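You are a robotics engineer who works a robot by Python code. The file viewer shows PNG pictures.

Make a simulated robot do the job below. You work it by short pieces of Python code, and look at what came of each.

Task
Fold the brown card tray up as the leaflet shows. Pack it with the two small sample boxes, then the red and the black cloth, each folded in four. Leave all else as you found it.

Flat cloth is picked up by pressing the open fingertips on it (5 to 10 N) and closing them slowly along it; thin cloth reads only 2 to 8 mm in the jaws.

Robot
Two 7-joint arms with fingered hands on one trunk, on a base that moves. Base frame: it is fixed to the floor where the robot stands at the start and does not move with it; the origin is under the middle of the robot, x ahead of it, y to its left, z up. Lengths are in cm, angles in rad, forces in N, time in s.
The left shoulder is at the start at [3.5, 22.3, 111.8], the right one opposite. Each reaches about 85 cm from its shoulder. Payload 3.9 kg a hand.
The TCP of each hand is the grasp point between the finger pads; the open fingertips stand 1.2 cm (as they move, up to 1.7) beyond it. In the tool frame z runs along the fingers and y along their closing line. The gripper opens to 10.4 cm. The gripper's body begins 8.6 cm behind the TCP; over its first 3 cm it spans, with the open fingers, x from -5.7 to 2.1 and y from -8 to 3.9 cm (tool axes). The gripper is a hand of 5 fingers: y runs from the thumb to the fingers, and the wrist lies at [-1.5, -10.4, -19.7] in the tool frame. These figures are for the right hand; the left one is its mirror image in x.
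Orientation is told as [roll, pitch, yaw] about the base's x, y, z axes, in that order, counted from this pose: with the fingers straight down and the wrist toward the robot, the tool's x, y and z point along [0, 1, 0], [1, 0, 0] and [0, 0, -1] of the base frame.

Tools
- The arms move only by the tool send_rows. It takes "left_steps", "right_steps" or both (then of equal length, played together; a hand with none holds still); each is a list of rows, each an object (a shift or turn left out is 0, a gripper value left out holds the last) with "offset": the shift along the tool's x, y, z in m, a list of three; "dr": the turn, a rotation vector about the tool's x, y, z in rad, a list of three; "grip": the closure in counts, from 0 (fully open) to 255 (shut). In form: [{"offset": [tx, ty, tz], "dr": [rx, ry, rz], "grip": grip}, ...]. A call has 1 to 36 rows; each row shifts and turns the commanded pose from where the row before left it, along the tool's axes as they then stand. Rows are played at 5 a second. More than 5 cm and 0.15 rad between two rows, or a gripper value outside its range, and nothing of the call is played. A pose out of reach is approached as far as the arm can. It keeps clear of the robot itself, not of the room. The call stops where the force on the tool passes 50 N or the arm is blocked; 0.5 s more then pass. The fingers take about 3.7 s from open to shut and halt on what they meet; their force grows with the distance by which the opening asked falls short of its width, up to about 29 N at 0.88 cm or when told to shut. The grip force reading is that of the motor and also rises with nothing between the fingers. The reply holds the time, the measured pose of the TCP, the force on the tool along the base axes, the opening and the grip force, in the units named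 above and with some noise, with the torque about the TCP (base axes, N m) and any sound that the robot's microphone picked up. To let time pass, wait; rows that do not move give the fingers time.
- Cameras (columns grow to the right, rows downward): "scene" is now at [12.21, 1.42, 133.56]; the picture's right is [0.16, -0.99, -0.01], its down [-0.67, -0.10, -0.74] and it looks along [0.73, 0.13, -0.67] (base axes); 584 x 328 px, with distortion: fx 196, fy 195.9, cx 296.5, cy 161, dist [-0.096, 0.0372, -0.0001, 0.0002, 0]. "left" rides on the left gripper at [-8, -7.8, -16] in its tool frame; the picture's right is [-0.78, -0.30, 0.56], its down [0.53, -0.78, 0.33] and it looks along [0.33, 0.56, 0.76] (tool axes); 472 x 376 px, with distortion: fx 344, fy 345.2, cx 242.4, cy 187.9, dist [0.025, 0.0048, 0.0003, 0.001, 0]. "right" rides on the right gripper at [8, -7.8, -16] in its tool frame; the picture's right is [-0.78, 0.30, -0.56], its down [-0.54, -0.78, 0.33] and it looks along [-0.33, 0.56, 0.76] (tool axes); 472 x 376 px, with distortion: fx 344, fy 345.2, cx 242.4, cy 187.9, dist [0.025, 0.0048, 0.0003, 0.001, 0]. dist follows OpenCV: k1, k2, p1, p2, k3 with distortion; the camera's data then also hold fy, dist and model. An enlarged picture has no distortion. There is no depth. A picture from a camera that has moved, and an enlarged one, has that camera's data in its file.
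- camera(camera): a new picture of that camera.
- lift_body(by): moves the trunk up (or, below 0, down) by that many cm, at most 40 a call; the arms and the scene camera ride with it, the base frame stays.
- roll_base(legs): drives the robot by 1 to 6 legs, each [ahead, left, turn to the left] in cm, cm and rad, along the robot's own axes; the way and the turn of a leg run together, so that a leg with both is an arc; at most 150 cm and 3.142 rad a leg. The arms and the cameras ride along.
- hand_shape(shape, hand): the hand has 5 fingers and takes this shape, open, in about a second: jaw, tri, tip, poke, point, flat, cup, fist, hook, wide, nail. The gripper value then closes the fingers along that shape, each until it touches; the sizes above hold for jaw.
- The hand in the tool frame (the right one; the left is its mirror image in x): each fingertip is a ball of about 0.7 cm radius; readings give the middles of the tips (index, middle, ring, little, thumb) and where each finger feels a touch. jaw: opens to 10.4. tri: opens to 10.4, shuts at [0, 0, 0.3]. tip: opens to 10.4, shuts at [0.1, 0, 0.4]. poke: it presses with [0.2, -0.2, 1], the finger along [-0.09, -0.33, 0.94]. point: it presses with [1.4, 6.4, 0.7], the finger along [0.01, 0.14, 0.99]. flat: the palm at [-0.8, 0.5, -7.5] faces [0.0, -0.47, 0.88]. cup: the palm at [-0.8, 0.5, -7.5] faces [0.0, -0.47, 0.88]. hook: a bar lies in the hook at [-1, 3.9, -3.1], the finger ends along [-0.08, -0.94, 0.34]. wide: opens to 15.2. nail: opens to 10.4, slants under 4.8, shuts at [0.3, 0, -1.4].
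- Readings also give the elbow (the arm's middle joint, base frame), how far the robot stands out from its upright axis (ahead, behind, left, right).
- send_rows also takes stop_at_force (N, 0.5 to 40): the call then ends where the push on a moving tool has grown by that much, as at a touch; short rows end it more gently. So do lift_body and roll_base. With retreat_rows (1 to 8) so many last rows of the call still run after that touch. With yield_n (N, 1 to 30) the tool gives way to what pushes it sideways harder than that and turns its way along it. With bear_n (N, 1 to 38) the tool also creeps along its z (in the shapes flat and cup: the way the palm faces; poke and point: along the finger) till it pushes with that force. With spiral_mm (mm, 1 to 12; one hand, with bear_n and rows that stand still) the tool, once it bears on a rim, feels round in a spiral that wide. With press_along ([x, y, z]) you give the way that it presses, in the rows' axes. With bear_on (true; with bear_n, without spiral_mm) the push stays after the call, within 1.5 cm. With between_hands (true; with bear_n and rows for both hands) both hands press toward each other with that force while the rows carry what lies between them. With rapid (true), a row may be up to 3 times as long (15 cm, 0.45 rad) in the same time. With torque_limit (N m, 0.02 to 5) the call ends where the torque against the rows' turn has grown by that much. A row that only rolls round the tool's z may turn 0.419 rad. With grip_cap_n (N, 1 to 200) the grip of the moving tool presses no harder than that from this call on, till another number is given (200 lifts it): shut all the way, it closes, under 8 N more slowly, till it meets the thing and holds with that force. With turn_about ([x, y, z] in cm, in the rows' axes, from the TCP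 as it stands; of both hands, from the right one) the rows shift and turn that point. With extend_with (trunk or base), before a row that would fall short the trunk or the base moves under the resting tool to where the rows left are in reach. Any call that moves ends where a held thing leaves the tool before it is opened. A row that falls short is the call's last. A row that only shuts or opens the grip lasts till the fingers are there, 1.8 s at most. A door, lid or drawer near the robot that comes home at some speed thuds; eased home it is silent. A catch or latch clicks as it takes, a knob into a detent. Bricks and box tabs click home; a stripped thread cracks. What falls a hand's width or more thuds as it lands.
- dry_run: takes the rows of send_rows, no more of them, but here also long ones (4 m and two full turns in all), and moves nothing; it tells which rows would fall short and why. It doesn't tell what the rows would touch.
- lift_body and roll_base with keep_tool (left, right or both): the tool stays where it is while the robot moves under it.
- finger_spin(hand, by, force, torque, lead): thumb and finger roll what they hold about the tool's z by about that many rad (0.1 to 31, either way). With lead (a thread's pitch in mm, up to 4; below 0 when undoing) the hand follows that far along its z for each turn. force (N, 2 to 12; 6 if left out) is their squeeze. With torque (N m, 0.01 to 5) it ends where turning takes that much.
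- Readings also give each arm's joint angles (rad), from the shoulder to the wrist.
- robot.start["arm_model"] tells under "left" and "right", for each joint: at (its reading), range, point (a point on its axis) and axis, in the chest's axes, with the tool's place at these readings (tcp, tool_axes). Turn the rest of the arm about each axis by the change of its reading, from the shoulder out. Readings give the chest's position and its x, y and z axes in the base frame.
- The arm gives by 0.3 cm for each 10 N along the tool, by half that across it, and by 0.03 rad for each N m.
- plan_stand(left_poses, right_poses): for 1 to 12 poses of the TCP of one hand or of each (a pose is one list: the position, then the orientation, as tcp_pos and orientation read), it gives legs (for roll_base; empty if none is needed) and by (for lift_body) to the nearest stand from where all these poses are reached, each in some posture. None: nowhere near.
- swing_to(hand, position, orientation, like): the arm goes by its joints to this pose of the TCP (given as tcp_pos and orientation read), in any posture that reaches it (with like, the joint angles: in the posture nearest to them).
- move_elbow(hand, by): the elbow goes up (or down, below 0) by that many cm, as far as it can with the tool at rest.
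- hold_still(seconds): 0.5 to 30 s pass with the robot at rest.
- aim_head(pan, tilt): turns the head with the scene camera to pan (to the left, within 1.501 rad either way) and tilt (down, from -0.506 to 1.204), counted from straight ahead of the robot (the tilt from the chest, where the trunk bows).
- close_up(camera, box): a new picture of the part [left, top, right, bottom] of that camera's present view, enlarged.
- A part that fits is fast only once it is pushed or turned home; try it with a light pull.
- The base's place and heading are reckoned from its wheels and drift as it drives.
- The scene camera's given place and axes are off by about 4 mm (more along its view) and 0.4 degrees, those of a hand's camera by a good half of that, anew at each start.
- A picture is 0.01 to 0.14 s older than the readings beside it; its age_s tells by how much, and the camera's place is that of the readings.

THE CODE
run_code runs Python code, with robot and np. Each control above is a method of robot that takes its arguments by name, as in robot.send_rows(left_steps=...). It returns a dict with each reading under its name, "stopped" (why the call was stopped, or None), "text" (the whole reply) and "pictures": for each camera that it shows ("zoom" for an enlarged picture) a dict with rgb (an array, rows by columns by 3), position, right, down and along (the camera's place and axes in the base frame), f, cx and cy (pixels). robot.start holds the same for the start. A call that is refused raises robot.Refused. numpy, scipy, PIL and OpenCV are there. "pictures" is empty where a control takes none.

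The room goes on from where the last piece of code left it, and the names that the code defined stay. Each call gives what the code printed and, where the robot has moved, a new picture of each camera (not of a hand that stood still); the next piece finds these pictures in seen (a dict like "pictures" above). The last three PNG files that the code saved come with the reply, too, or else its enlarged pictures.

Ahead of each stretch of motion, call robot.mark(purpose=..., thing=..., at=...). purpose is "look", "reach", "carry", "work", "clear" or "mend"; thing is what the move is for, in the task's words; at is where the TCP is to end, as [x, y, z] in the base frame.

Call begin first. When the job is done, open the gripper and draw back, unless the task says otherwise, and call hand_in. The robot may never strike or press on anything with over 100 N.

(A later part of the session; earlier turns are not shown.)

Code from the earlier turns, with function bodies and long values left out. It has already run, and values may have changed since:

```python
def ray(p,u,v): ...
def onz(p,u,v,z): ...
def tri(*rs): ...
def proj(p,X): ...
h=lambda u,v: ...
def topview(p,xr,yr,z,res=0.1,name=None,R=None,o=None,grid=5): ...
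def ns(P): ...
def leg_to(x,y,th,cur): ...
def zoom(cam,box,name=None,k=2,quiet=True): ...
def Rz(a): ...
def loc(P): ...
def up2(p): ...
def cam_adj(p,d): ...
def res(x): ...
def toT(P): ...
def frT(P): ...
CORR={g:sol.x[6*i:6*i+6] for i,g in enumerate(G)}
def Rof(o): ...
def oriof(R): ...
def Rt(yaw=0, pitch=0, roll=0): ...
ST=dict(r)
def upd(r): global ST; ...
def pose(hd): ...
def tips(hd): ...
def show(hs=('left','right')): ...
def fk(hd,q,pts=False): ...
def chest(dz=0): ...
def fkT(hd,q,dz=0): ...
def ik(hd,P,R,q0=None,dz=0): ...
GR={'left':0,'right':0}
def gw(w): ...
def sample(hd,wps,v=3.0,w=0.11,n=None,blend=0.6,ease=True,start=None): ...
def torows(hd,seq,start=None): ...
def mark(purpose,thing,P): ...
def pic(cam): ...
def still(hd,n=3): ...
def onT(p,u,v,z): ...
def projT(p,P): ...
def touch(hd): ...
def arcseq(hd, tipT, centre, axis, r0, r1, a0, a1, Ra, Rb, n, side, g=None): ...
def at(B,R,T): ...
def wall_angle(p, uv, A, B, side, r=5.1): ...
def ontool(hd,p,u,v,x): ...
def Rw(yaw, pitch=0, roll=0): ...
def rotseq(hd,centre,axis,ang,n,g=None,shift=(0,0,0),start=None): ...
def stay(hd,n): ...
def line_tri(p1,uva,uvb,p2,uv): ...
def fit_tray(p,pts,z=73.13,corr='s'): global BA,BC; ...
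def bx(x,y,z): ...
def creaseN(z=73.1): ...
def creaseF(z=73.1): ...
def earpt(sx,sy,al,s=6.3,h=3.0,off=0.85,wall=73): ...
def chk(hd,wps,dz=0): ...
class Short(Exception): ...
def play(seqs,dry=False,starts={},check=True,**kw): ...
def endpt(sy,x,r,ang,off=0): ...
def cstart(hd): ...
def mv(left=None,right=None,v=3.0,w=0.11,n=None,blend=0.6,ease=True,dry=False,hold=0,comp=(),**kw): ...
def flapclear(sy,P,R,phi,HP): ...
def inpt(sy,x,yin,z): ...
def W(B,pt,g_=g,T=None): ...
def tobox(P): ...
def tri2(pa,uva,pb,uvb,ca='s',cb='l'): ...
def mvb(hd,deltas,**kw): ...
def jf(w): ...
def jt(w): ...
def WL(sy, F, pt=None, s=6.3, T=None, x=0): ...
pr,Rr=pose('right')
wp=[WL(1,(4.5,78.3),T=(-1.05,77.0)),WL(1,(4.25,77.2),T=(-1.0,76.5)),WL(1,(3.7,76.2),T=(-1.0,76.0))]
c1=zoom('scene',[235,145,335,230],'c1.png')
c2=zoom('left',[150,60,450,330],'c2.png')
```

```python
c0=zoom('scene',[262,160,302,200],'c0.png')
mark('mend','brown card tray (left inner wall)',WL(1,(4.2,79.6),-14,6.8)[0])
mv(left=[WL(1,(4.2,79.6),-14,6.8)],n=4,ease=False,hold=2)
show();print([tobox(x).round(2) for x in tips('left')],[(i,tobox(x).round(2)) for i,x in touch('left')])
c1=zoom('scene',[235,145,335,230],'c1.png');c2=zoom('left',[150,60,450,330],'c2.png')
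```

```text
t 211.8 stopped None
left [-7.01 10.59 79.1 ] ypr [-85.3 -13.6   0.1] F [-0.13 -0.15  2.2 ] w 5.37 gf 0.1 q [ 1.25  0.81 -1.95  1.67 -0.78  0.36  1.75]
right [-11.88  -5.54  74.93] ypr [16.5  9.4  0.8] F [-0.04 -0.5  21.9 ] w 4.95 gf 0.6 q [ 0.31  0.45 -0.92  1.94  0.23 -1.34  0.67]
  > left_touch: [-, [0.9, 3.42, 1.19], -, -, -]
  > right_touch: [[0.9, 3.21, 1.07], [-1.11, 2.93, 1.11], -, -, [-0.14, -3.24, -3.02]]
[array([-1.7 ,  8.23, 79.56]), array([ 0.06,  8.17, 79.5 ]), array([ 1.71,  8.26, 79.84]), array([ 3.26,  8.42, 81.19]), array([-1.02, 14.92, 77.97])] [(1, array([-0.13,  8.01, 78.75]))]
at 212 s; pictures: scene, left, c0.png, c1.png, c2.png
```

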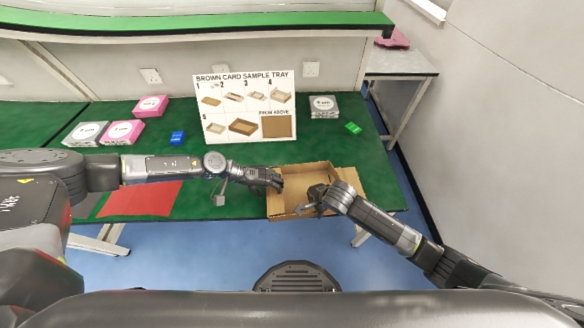

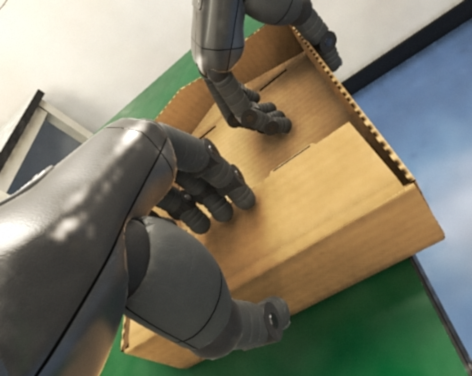

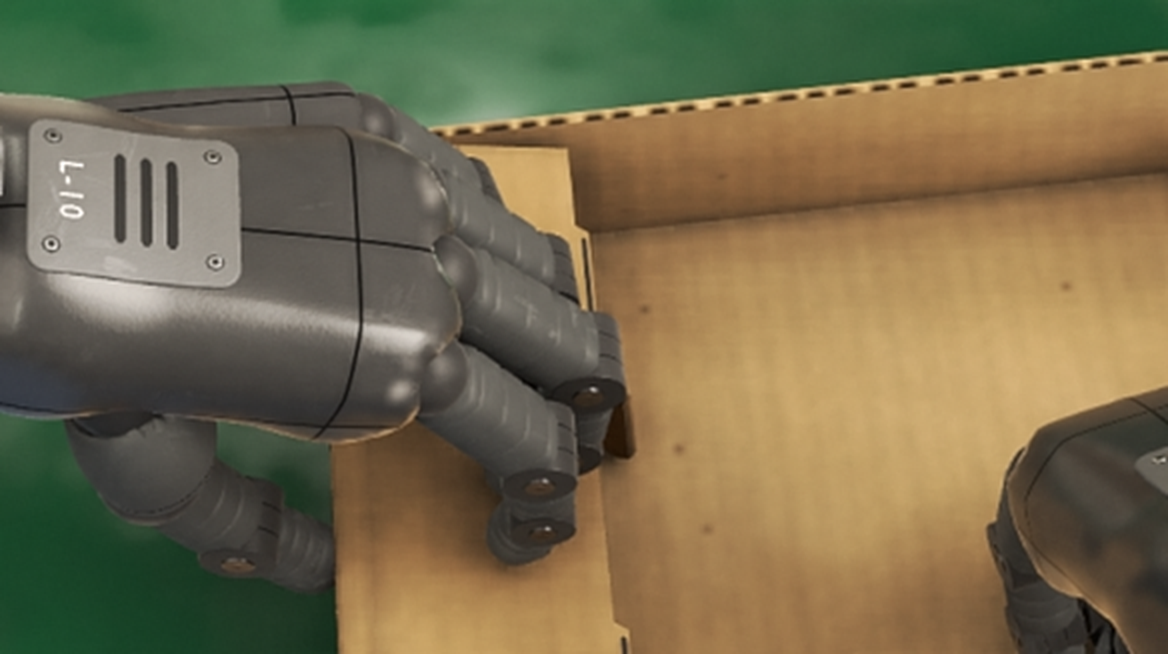

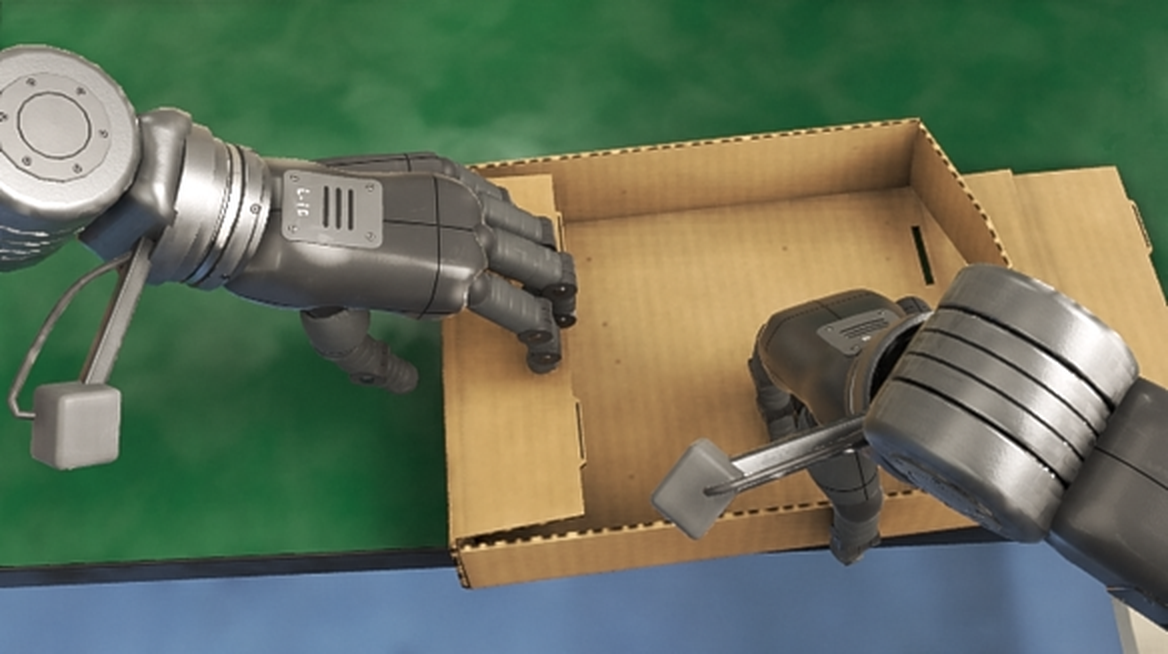

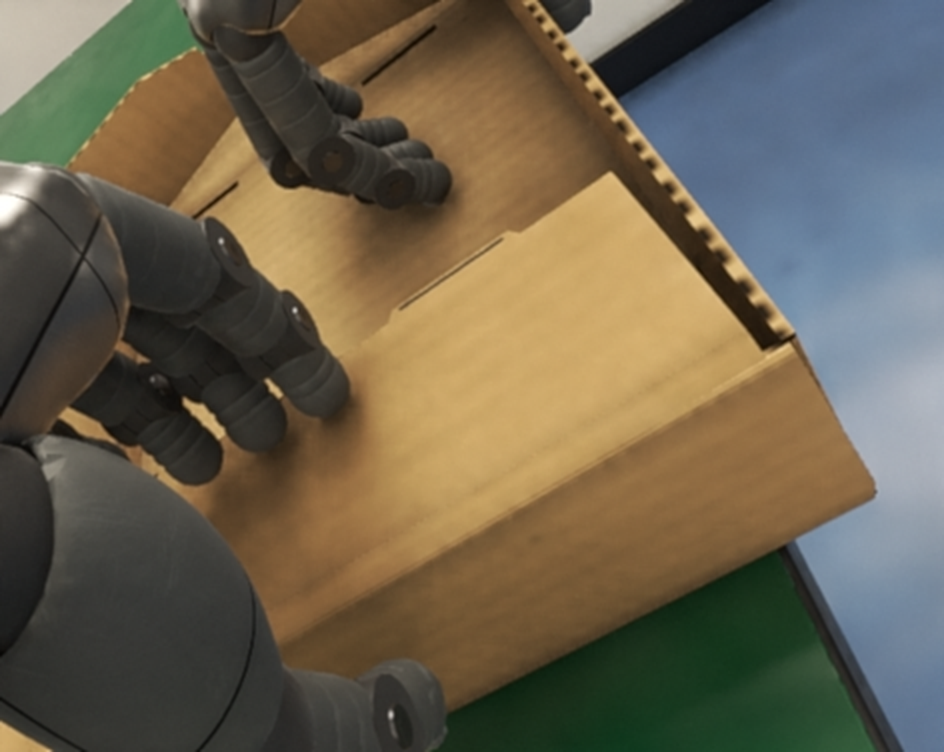

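```python
mark('work','brown card tray (left inner wall)',WL(1,(3.75,76.2),T=(-1.3,76.2))[0])
wp=[WL(1,(4.4,78.3),T=(-1.6,77.0)),WL(1,(4.2,77.2),T=(-1.45,76.6))]
mv(left=wp,v=0.4,blend=0.8,ease=False,stop_at_force=14,grip_cap_n=3)
def rep(hd): print([tobox(x).round(2) for x in tips(hd)[[0,1,4]]],[(i,tobox(x).round(2)) for i,x in touch(hd)])
show();rep('left')
c1=zoom('scene',[235,145,335,230],'c1.png');c2=zoom('left',[150,60,450,330],'c2.png')
```

```text
t 213.7 stopped stopped in row 5 (left hand): the force on the tool changed by as much as was asked; the commanded pose now lies on the row's line, as far along as the tool got
left [-6.95 10.13 78.49] ypr [-85.2 -12.7   0.1] F [-0.26 -0.44  3.5 ] w 4.14 gf 3.2 q [ 1.27  0.78 -1.98  1.66 -0.8   0.34  1.78]
right [-11.9   -5.54  74.92] ypr [16.5  9.3  0.8] F [-0.18 -0.65 21.6 ] w 4.97 gf 0.9 q [ 0.31  0.45 -0.92  1.94  0.23 -1.34  0.67]
  > left_touch: [[-1.04, 2.86, 1.22], [1.01, 2.79, 1.25], -, -, [0.01, -1.9, 0.44]]
  > right_touch: [[0.88, 3.11, 1.1], [-1.1, 2.97, 1.13], -, -, [-0.2, -3.42, -2.93]]
  > stopped in row 5 (left hand): the force on the tool changed by as much as was asked; the commanded pose now lies on the row's line, as far along as the tool got
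[array([-1.56,  8.44, 78.63]), array([ 0.11,  8.23, 78.76]), array([-1.04, 13.59, 77.62])] [(0, array([-2.04,  8.1 , 77.93])), (1, array([ 0.01,  8.16, 77.89])), (4, array([-1.  , 12.91, 77.64]))]
at 214 s; pictures: scene, left, c1.png, c2.png
```

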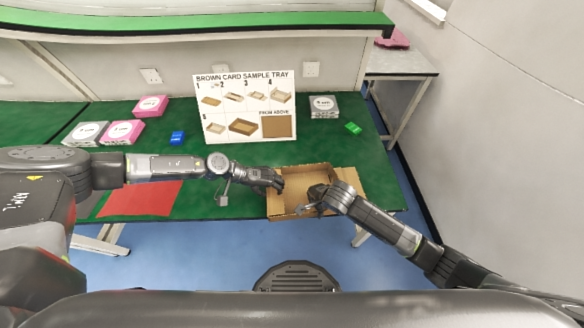

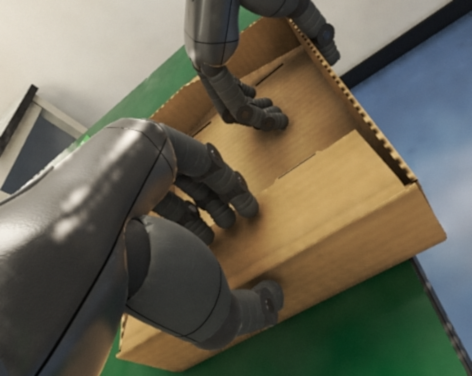

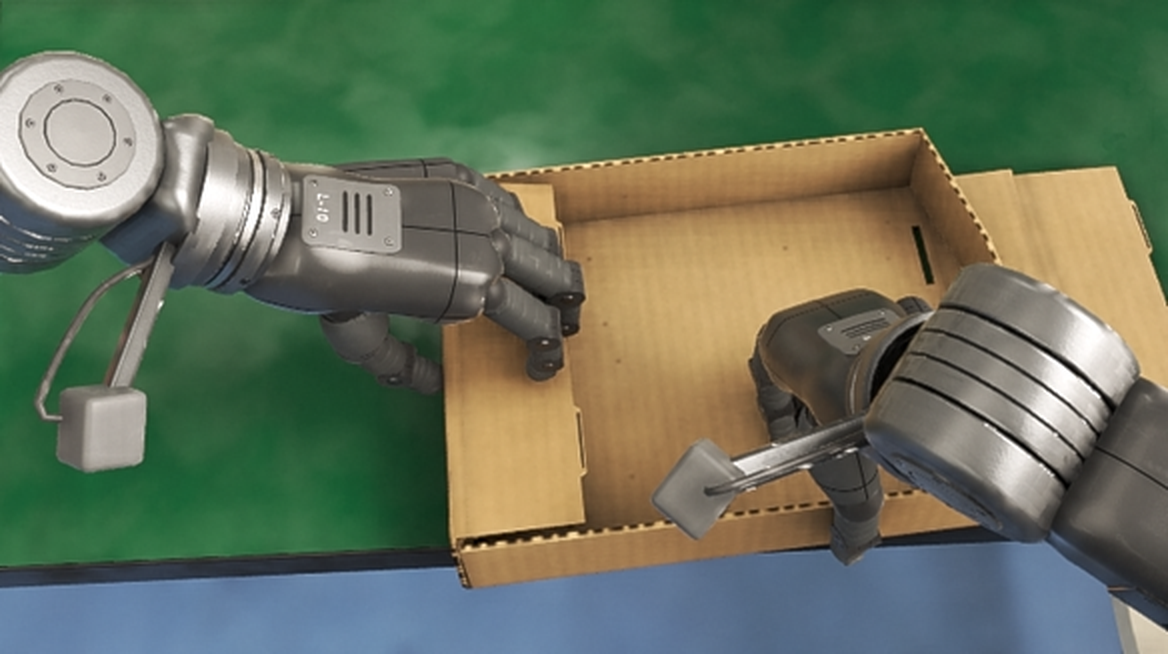

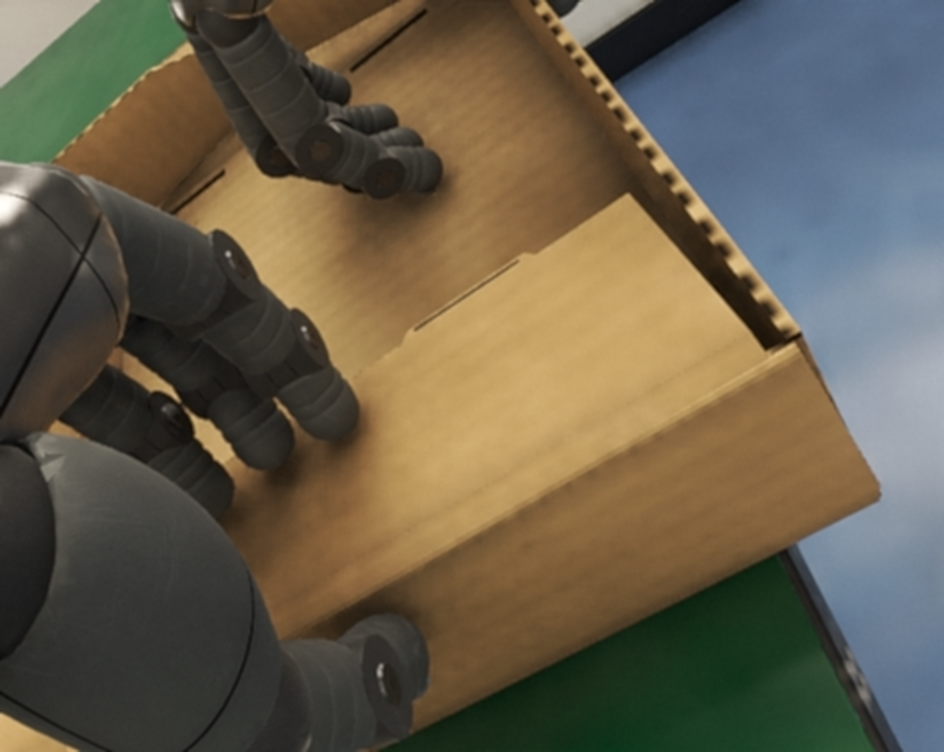

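```python
print(GR)
GR['left']=gw(4.3)
mvb('left',[(0,1.5,-0.1)],v=0.4,ease=False,stop_at_force=14)
show();rep('left')
c1=zoom('scene',[235,145,335,230],'c1.png');c2=zoom('left',[150,60,450,330],'c2.png')
```

```text
{'left': 153, 'right': 64}
t 215.1 stopped None
left [-7.04 11.38 78.59] ypr [-85.2 -12.7   0.3] F [-0.06 -3.97  6.1 ] w 4.38 gf 0.1 q [ 1.25  0.82 -1.96  1.67 -0.79  0.37  1.74]
right [-11.91  -5.55  74.93] ypr [16.5  9.3  0.9] F [ 0.43 -0.12 21.6 ] w 4.97 gf 0.1 q [ 0.31  0.45 -0.92  1.94  0.23 -1.34  0.67]
  > left_touch: [[-1.04, 2.98, 1.18], [1.03, 3.13, 1.21], -, -, -]
  > right_touch: [[0.9, 3.24, 1.07], [-1.19, 2.96, 1.14], -, -, [-0.1, -3.39, -2.94]]
[array([-1.61,  9.51, 78.88]), array([ 0.16,  9.19, 78.87]), array([-1.  , 15.31, 77.67])] [(0, array([-2.03,  9.25, 78.09])), (1, array([ 0.05,  9.09, 78.1 ]))]
at 215 s; pictures: scene, left, c1.png, c2.png
```

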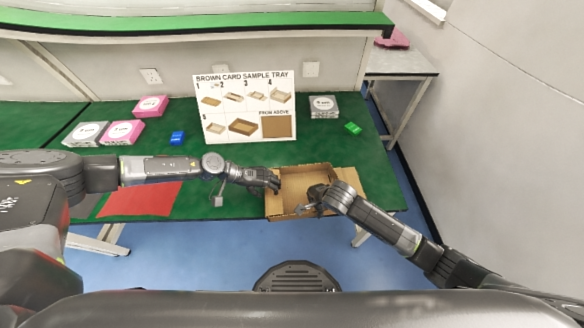

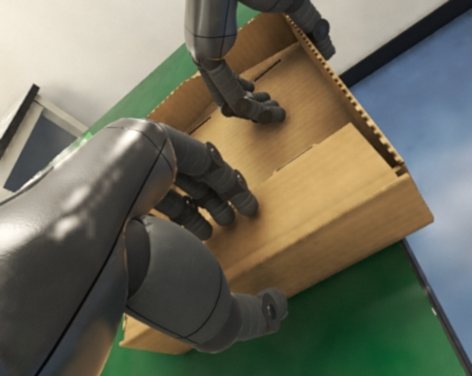

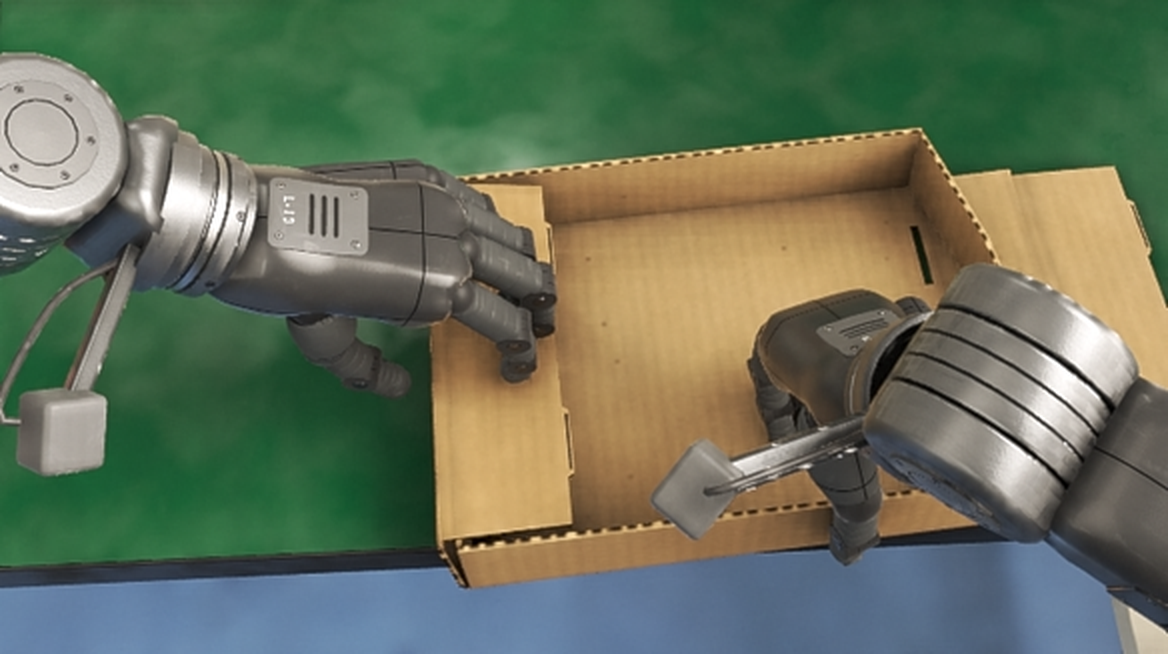

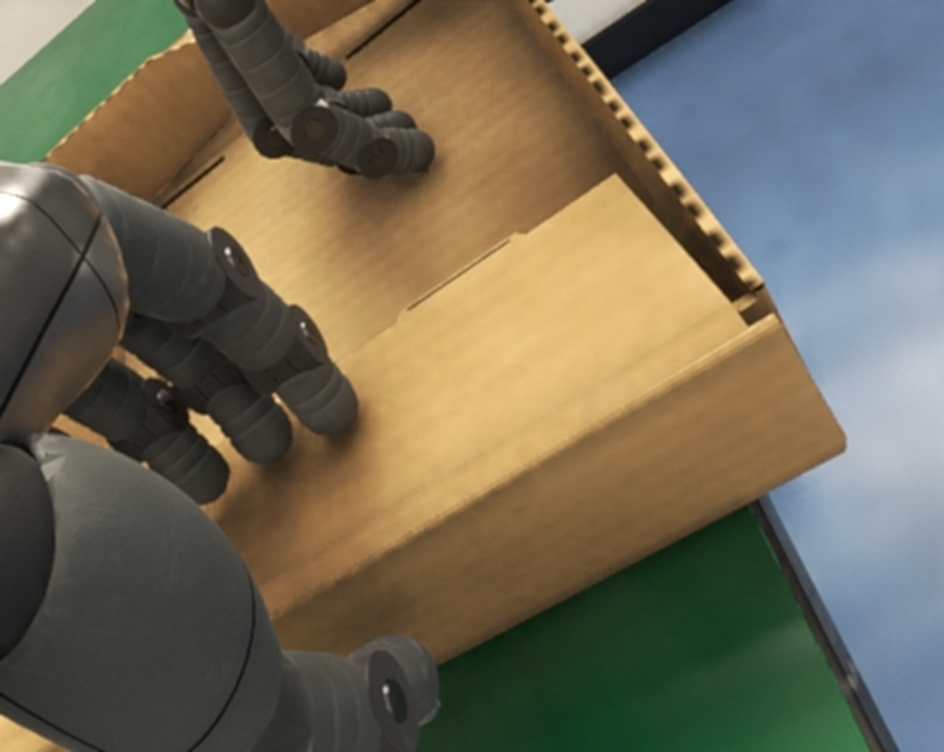

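```python
def farw(p,uv): return wall_angle(cam_adj(p,CORR['s']),uv,*creaseF(73.05),[1,0,0])[0][0]
print([farw(c1,(920,v)) for v in(98,110,118,128)])
mvb('left',[(0,0.35,1.2)],v=0.45,ease=False,hold=2)
show();rep('left')
c1=zoom('scene',[235,145,335,230],'c1.png');c2=zoom('left',[150,60,450,330],'c2.png')
```

```text
[62.7, 75.8, 82.7, 90.2]
t 216.6 stopped None
left [-7.09 12.06 79.53] ypr [-85.2 -12.3   0.2] F [ 0.01 -0.14  1.8 ] w 4.22 gf 0.0 q [ 1.29  0.84 -1.98  1.7  -0.8   0.37  1.77]
right [-11.89  -5.55  74.93] ypr [16.5  9.3  0.8] F [-0.22 -1.15 21.9 ] w 4.97 gf 0.6 q [ 0.31  0.45 -0.92  1.94  0.23 -1.34  0.67]
  > left_touch: [-, [0.86, 2.88, 1.14], -, -, -]
  > right_touch: [[0.84, 3.23, 1.12], [-1.11, 2.87, 1.15], -, -, [-0.09, -3.44, -3.03]]
[array([-1.54, 10.27, 79.71]), array([ 0.12, 10.12, 79.77]), array([-0.99, 16.  , 78.63])] [(1, array([-0.11, 10.04, 79.03]))]
at 217 s; pictures: scene, left, c1.png, c2.png
```

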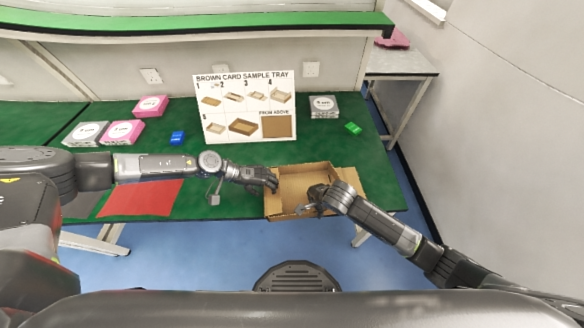

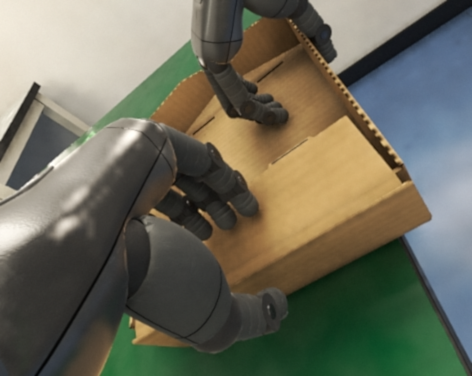

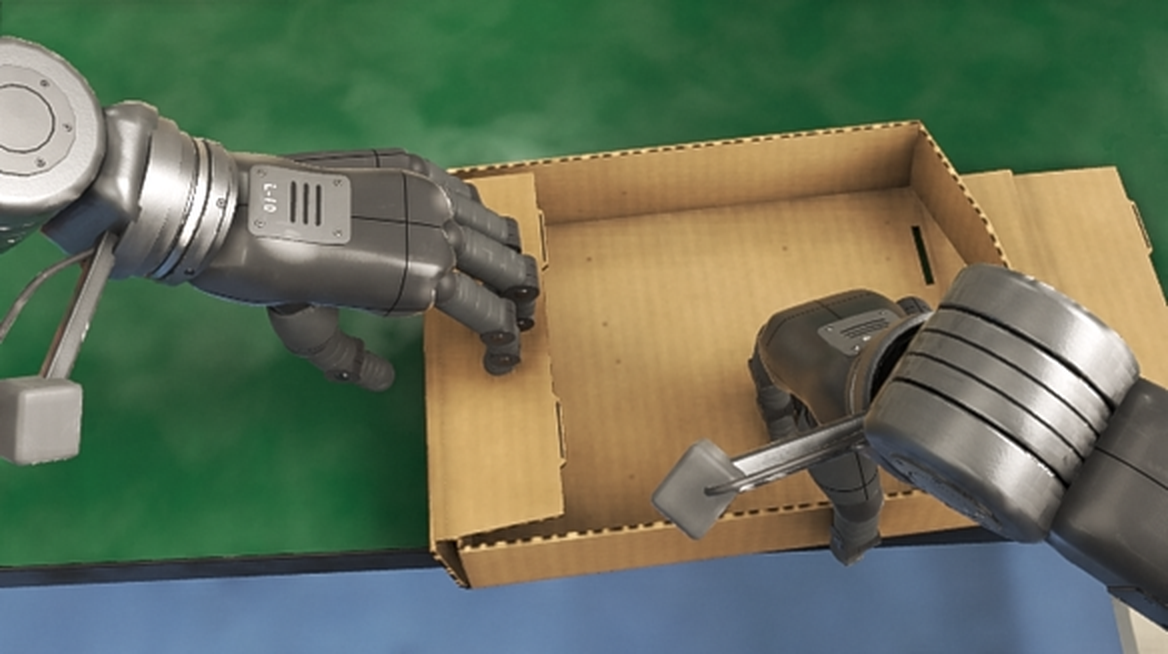

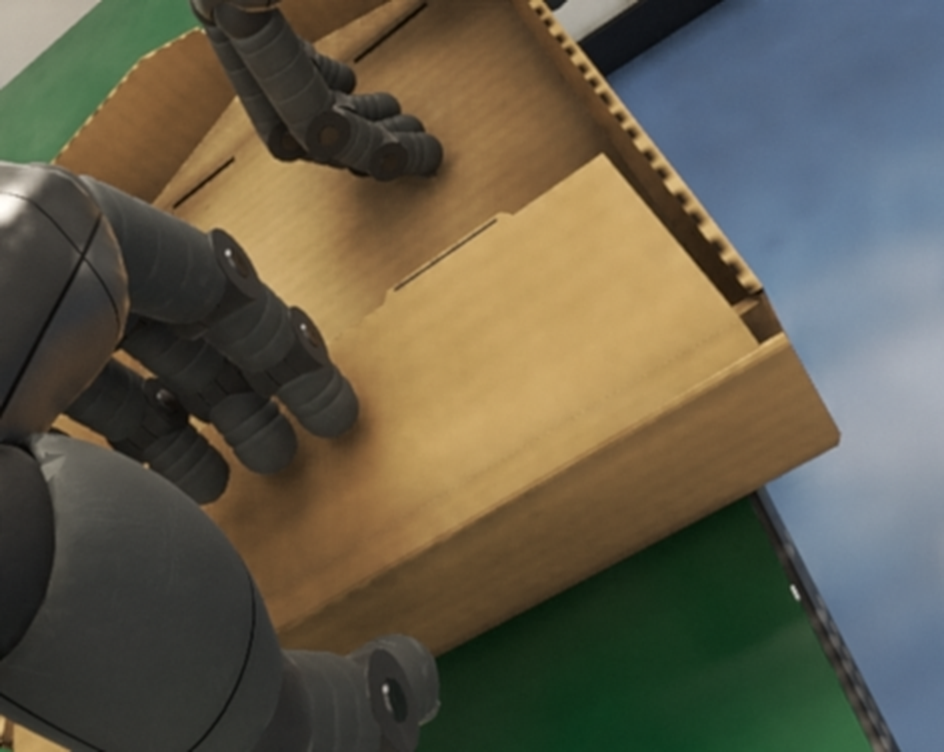

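```python
print('outer top',tri2(c1,(431,551),c2,(783,334)),'inner',tri2(c1,(564,514),c2,(603,153)),'nearwall',tri2(c1,(457,546),c2,(763,291)))
c3=zoom('left',[90,270,230,376],'c3.png');c4=zoom('scene',[255,158,290,180],'c4.png');c5=zoom('left',[370,130,450,210],'c5.png')
```

```text
outer top (array([-9.96, 13.77, 78.73]), 0.06) inner (array([-9.25,  7.89, 79.22]), 0.07) nearwall (array([-10.01,  12.69,  78.73]), 0.19)
at 217 s; pictures: c3.png, c4.png, c5.png
```

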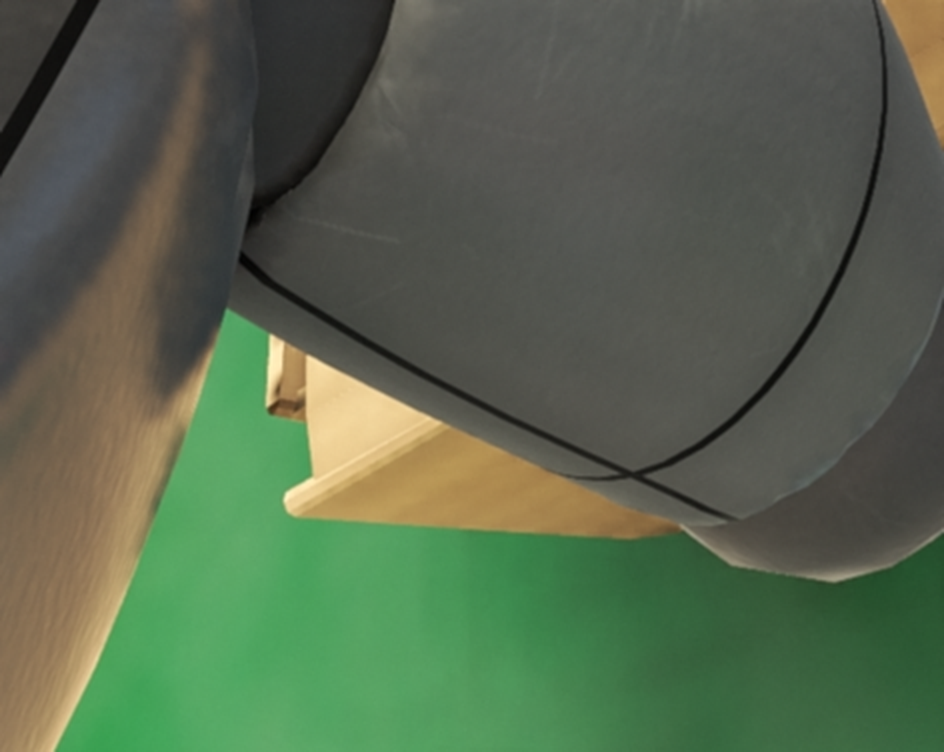

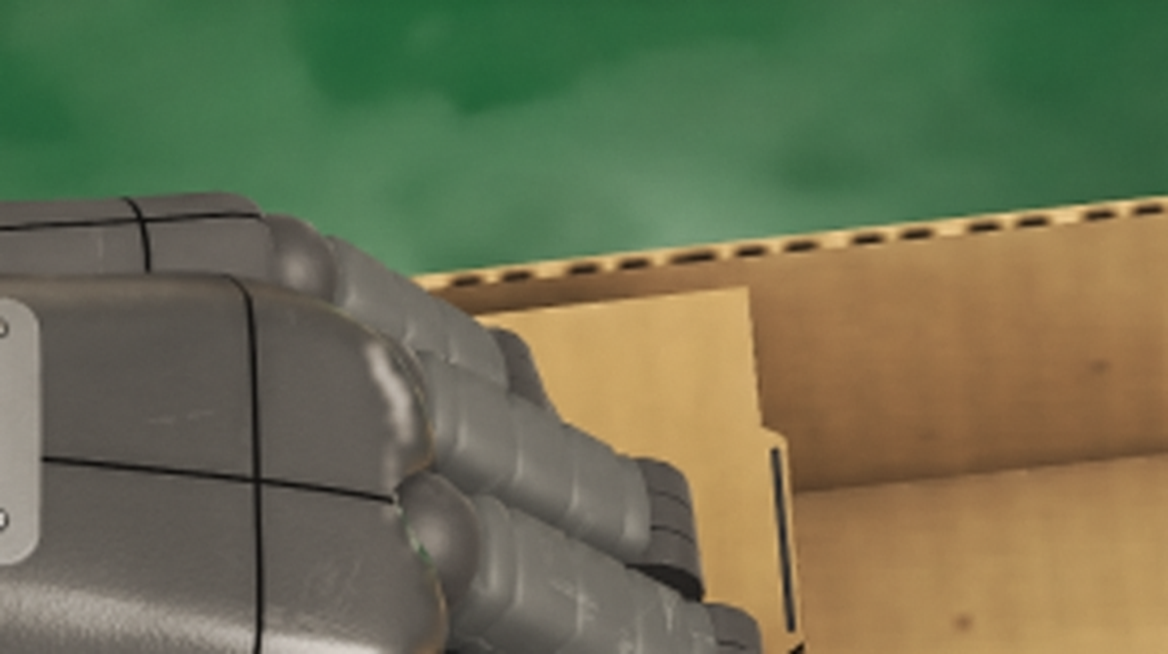

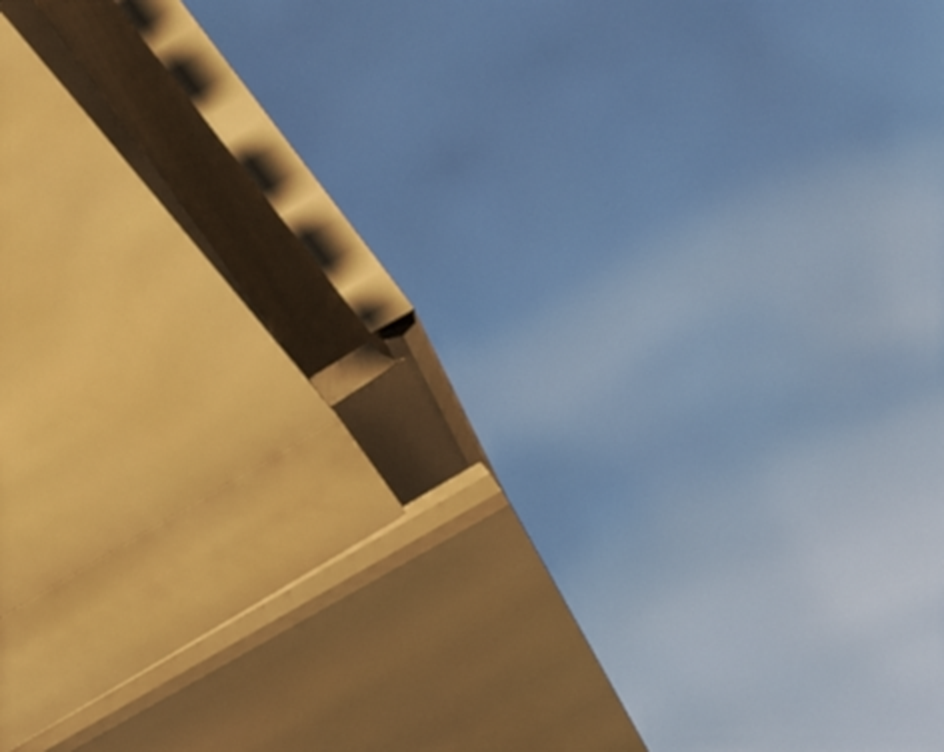

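```python
mvb('left',[(0,-0.75,-0.35),(0,-0.85,-1.2),(0,-0.6,-2.2)],v=0.3,ease=False,blend=0.8,stop_at_force=12)
show();rep('left')
c1=zoom('scene',[235,145,335,230],'c1.png');c2=zoom('left',[150,60,450,330],'c2.png')
```

```text
t 219.1 stopped None
left [-7.01 11.3  77.61] ypr [-85.3 -12.6   0.4] F [-0.58 -1.09  6.9 ] w 4.27 gf 0.2 q [ 1.22  0.8  -1.95  1.64 -0.78  0.37  1.72]
right [-11.91  -5.55  74.93] ypr [16.5  9.3  0.8] F [ 0.46 -0.68 21.8 ] w 4.97 gf 0.1 q [ 0.31  0.45 -0.92  1.94  0.23 -1.34  0.67]
  > left_touch: [-, [1.25, 2.67, 1.15], -, -, -]
  > right_touch: [[0.86, 3.24, 1.17], [-1.12, 2.94, 1.16], -, -, [-0.13, -3.37, -3.05]]
[array([-1.57,  9.41, 77.84]), array([ 0.23,  9.34, 77.83]), array([-0.96, 15.23, 76.69])] [(1, array([ 0.29,  9.46, 77.08]))]
at 219 s; pictures: scene, left, c1.png, c2.png
```

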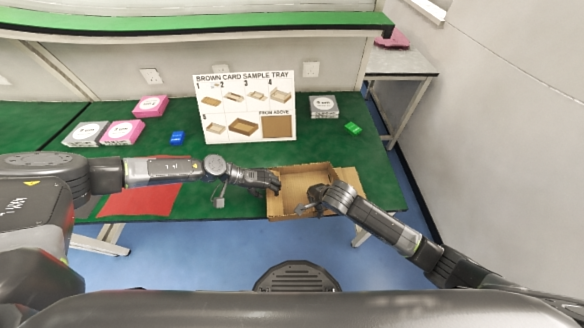

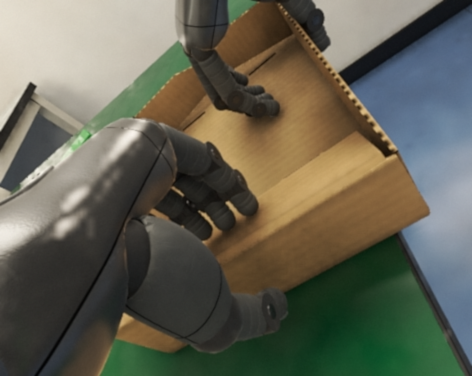

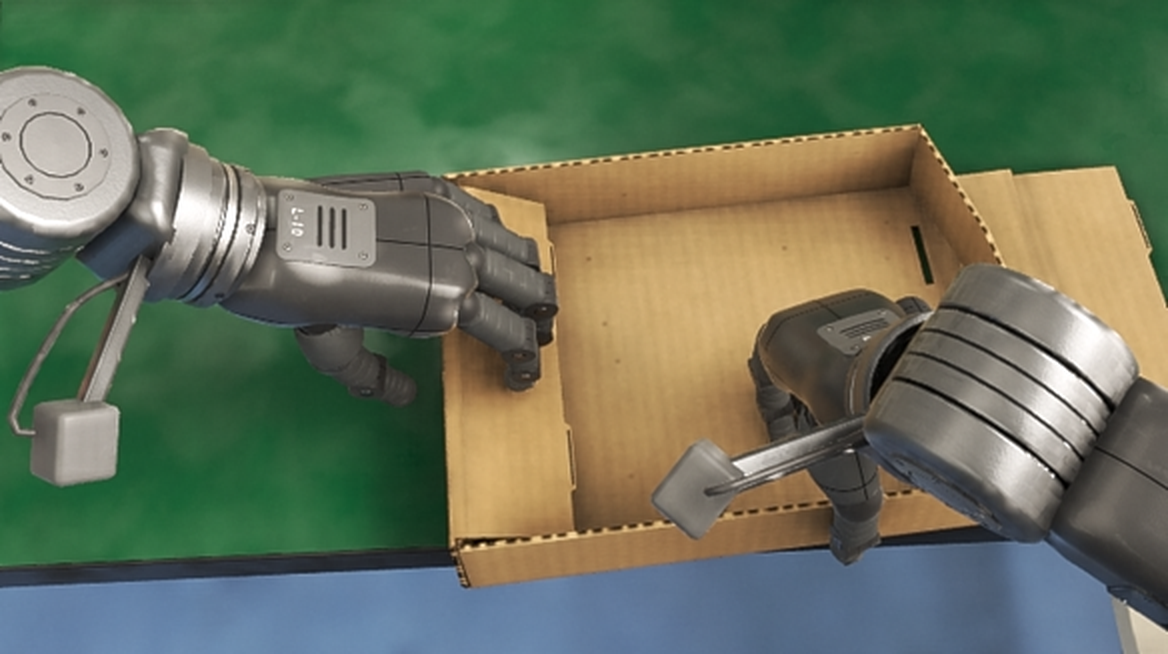

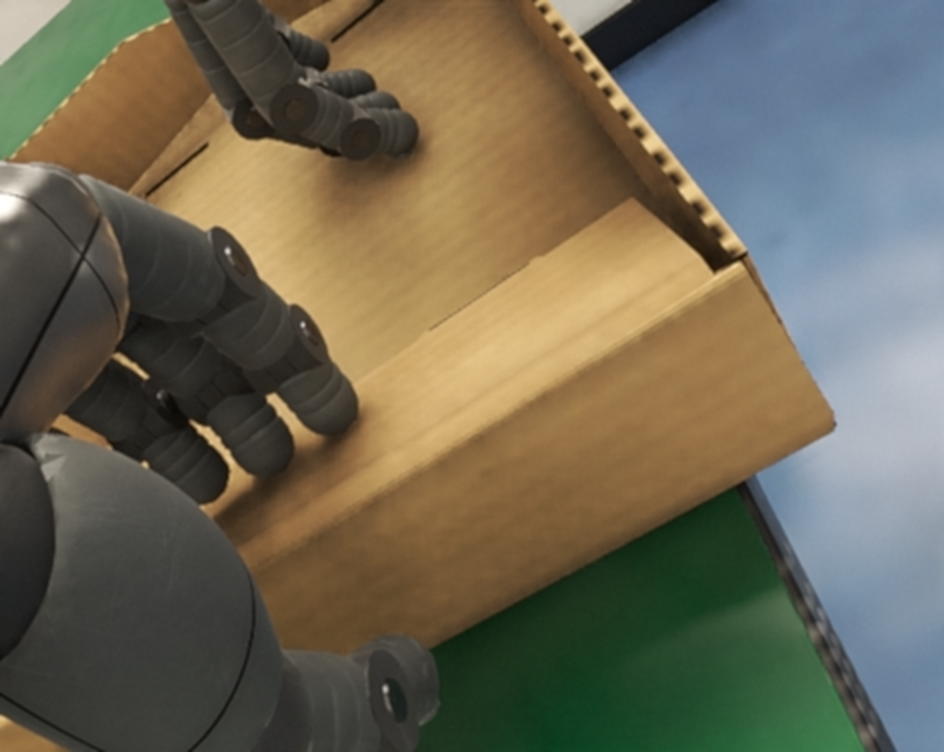

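```python
s_=4.3+1.53
mv(left=[WL(1,(3.45,76.3),-7,s_),WL(1,(2.7,75.3),-2,s_)],v=0.35,blend=0.8,ease=False,stop_at_force=13)
show();rep('left')
c1=zoom('scene',[235,145,335,230],'c1.png');c2=zoom('left',[150,60,450,330],'c2.png')
```

```text
t 221.1 stopped None
left [-7.12 11.84 75.52] ypr [-85.   -1.8  -0.3] F [ 0.51 -2.73  4.  ] w 4.27 gf 0.2 q [ 1.44  0.64 -2.27  1.64 -0.88  0.25  2.  ]
right [-11.9   -5.56  74.92] ypr [16.5  9.3  0.9] F [-0.33 -0.51 21.8 ] w 4.97 gf 0.7 q [ 0.31  0.45 -0.92  1.94  0.23 -1.34  0.67]
  > left_touch: [[-0.61, 2.28, 0.56], [1.09, 2.28, 0.51], -, -, -]
  > right_touch: [[0.88, 3.14, 1.1], [-1.17, 2.94, 1.16], -, -, [-0.18, -3.28, -3.01]]
[array([-1.62,  9.96, 75.2 ]), array([ 0.03, 10.14, 75.26]), array([-1.04, 15.89, 75.17])] [(0, array([-1.63, 10.58, 75.03])), (1, array([ 0.07, 10.58, 75.08]))]
at 221 s; pictures: scene, left, c1.png, c2.png
```

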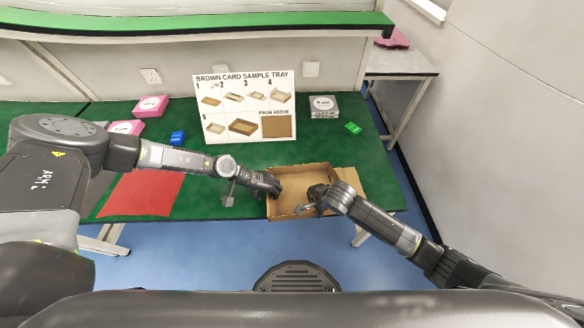

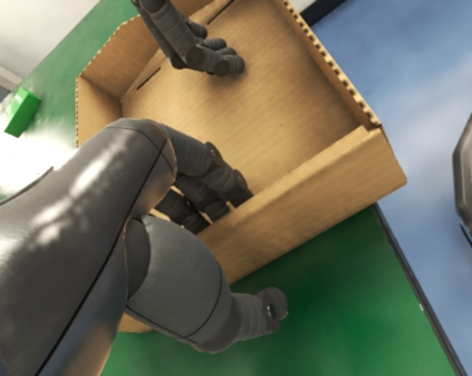

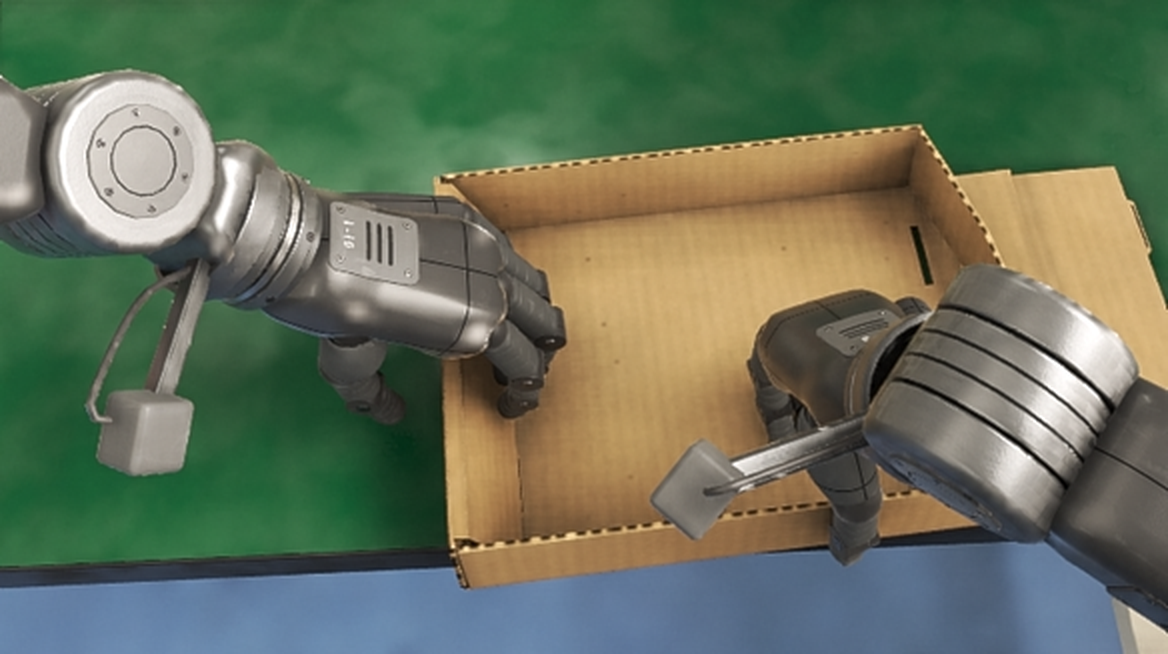

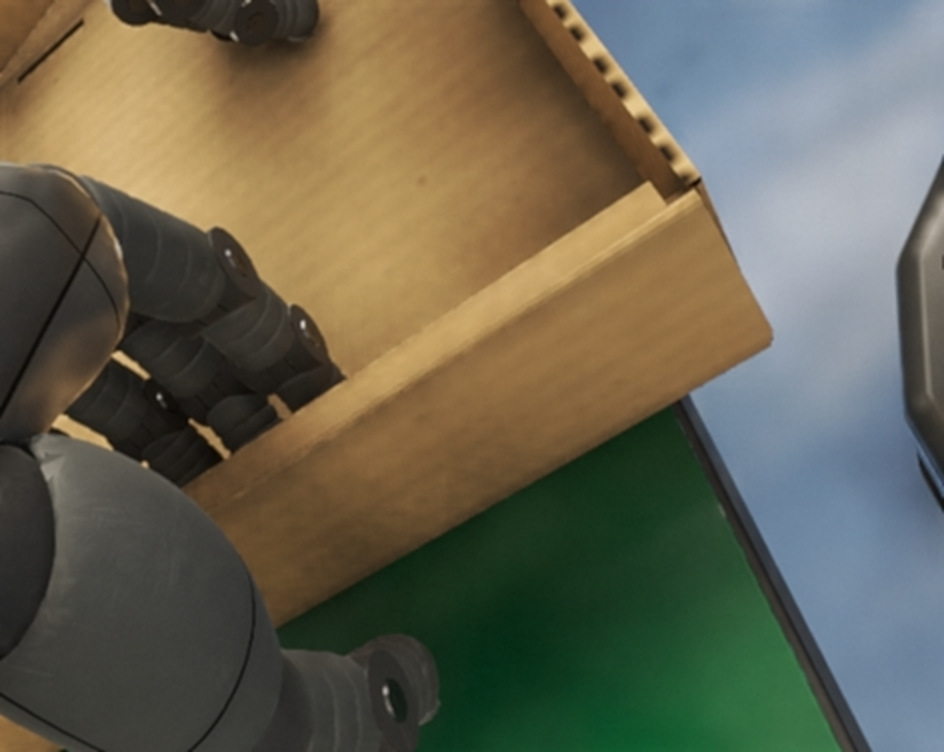

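```python
pl,Rl=pose('left');b=tobox(pl);print(b)
mv(left=[(bx(b[0],12.65,75.2),None,255)],n=9,ease=False,hold=3,grip_cap_n=22)
show();rep('left');print(ST['text'][-600:])
c1=zoom('scene',[235,145,335,230],'c1.png')
```

```text
[-1.03 12.87 75.52]
t 223.9 stopped None
left [-7.11 11.56 75.43] ypr [-85.2  -2.   -0.2] F [-0.13 -2.84 10.  ] w 2.71 gf 22.1 q [ 1.43  0.64 -2.26  1.63 -0.88  0.25  2.  ]
right [-11.91  -5.55  74.93] ypr [16.5  9.3  0.9] F [ 0.43 -0.12 21.6 ] w 4.97 gf 0.8 q [ 0.31  0.45 -0.92  1.94  0.23 -1.34  0.67]
  > left_touch: [[-0.62, 1.74, 0.48], [1.12, 1.76, 0.46], [2.8, 1.67, 0.13], -, [-0.05, -0.48, 0.0]]
  > right_touch: [[0.89, 3.25, 1.12], [-1.2, 2.88, 1.13], -, -, [-0.12, -3.31, -3.04]]
[array([-1.66, 10.34, 75.12]), array([ 0.01, 10.35, 75.2 ]), array([-1.17, 13.51, 75.35])] [(0, array([-1.66, 10.84, 75.01])), (1, array([ 0.08, 10.83, 75.03])), (2, array([ 1.76, 10.93, 75.35])), (4, array([-1.09, 13.07, 75.41]))]
-2.66, 3.0, -0.01], [-4.31, 3.31, -1.27], [0.06, -3.49, 0.3]]
right_touch: [[0.89, 3.25, 1.12], [-1.2, 2.88, 1.13], -, -, [-0.12, -3.31, -3.04]]
right_joint angles: [0.307, 0.454, -0.915, 1.939, 0.229, -1.342, 0.67]
right_elbow: [118.6, -125.2, 92.9]
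left joints allow a turn about the tool's z of: [4.887, -3.316]
trunk travel left (down, up): [-32.8, 6.3]
robot x, y, heading: [87.32, -104.87, 0.685]
stands out: [45.0, 35.0, 49.0, 43.0]
chest position: [85.38, -106.87, 121.4]
chest axes: [[0.7726, 0.6347, -0.0141], [-0.6348, 0.7727, 0.0001], [0.0109, 0.0089, 0.9999]]
head pan, tilt: [0.0, 0.92]
at 224 s; pictures: scene, left, c1.png
```

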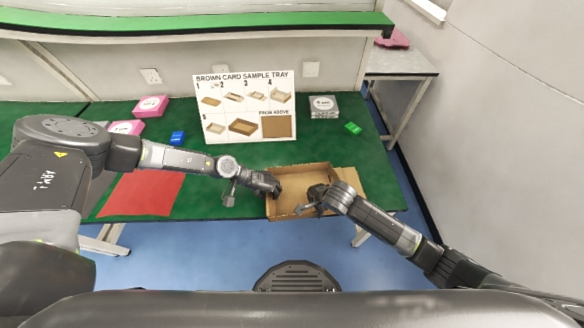

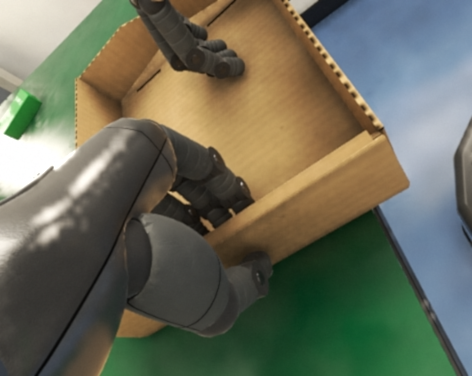

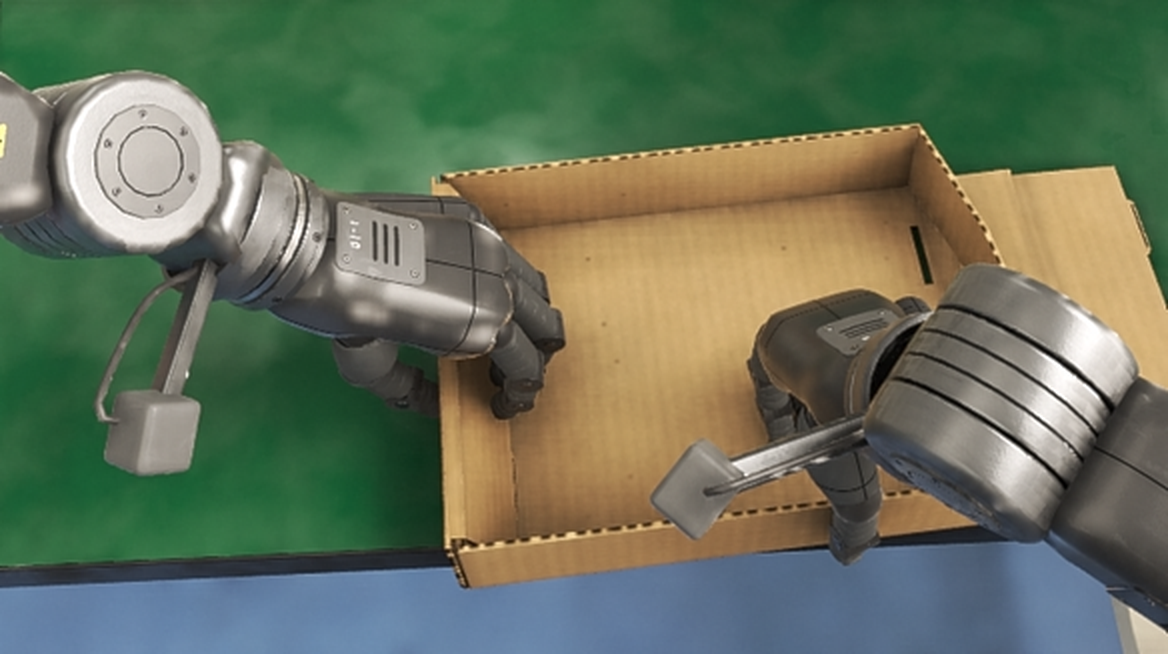

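```python
mvb('left',[(0,0.1,0.75)],n=5,ease=False,hold=3)
show();rep('left');print([l for l in ST['text'].split('\n') if 'sound' in l or 'click' in l])
c1=zoom('scene',[235,145,335,230],'c1.png')
```

```text
t 225.6 stopped None
left [-7.22 11.75 75.61] ypr [-85.2  -1.7  -0.5] F [-0.23 -6.1  -2.3 ] w 2.35 gf 22.6 q [ 1.45  0.64 -2.27  1.64 -0.88  0.25  2.  ]
right [-11.88  -5.44  74.93] ypr [16.7  9.3  1. ] F [-0.09  1.69 21.7 ] w 4.99 gf 0.7 q [ 0.31  0.45 -0.92  1.94  0.23 -1.34  0.67]
  > left_touch: [[-0.59, 1.74, 0.66], [1.2, 1.82, 0.62], [2.77, 1.56, 0.19], -, [-0.07, -0.41, 0.04]]
  > right_touch: [[0.98, 3.27, 1.12], [-1.36, 2.94, 1.09], -, -, [-0.1, -3.32, -2.99]]
[array([-1.77, 10.54, 75.29]), array([ 0.07, 10.57, 75.32]), array([-1.27, 13.71, 75.53])] [(0, array([-1.74, 11.03, 75.01])), (1, array([ 0.05, 10.95, 75.03])), (2, array([ 1.62, 11.23, 75.44])), (4, array([-1.21, 13.2 , 75.56]))]
[]
at 226 s; pictures: scene, left, c1.png
```

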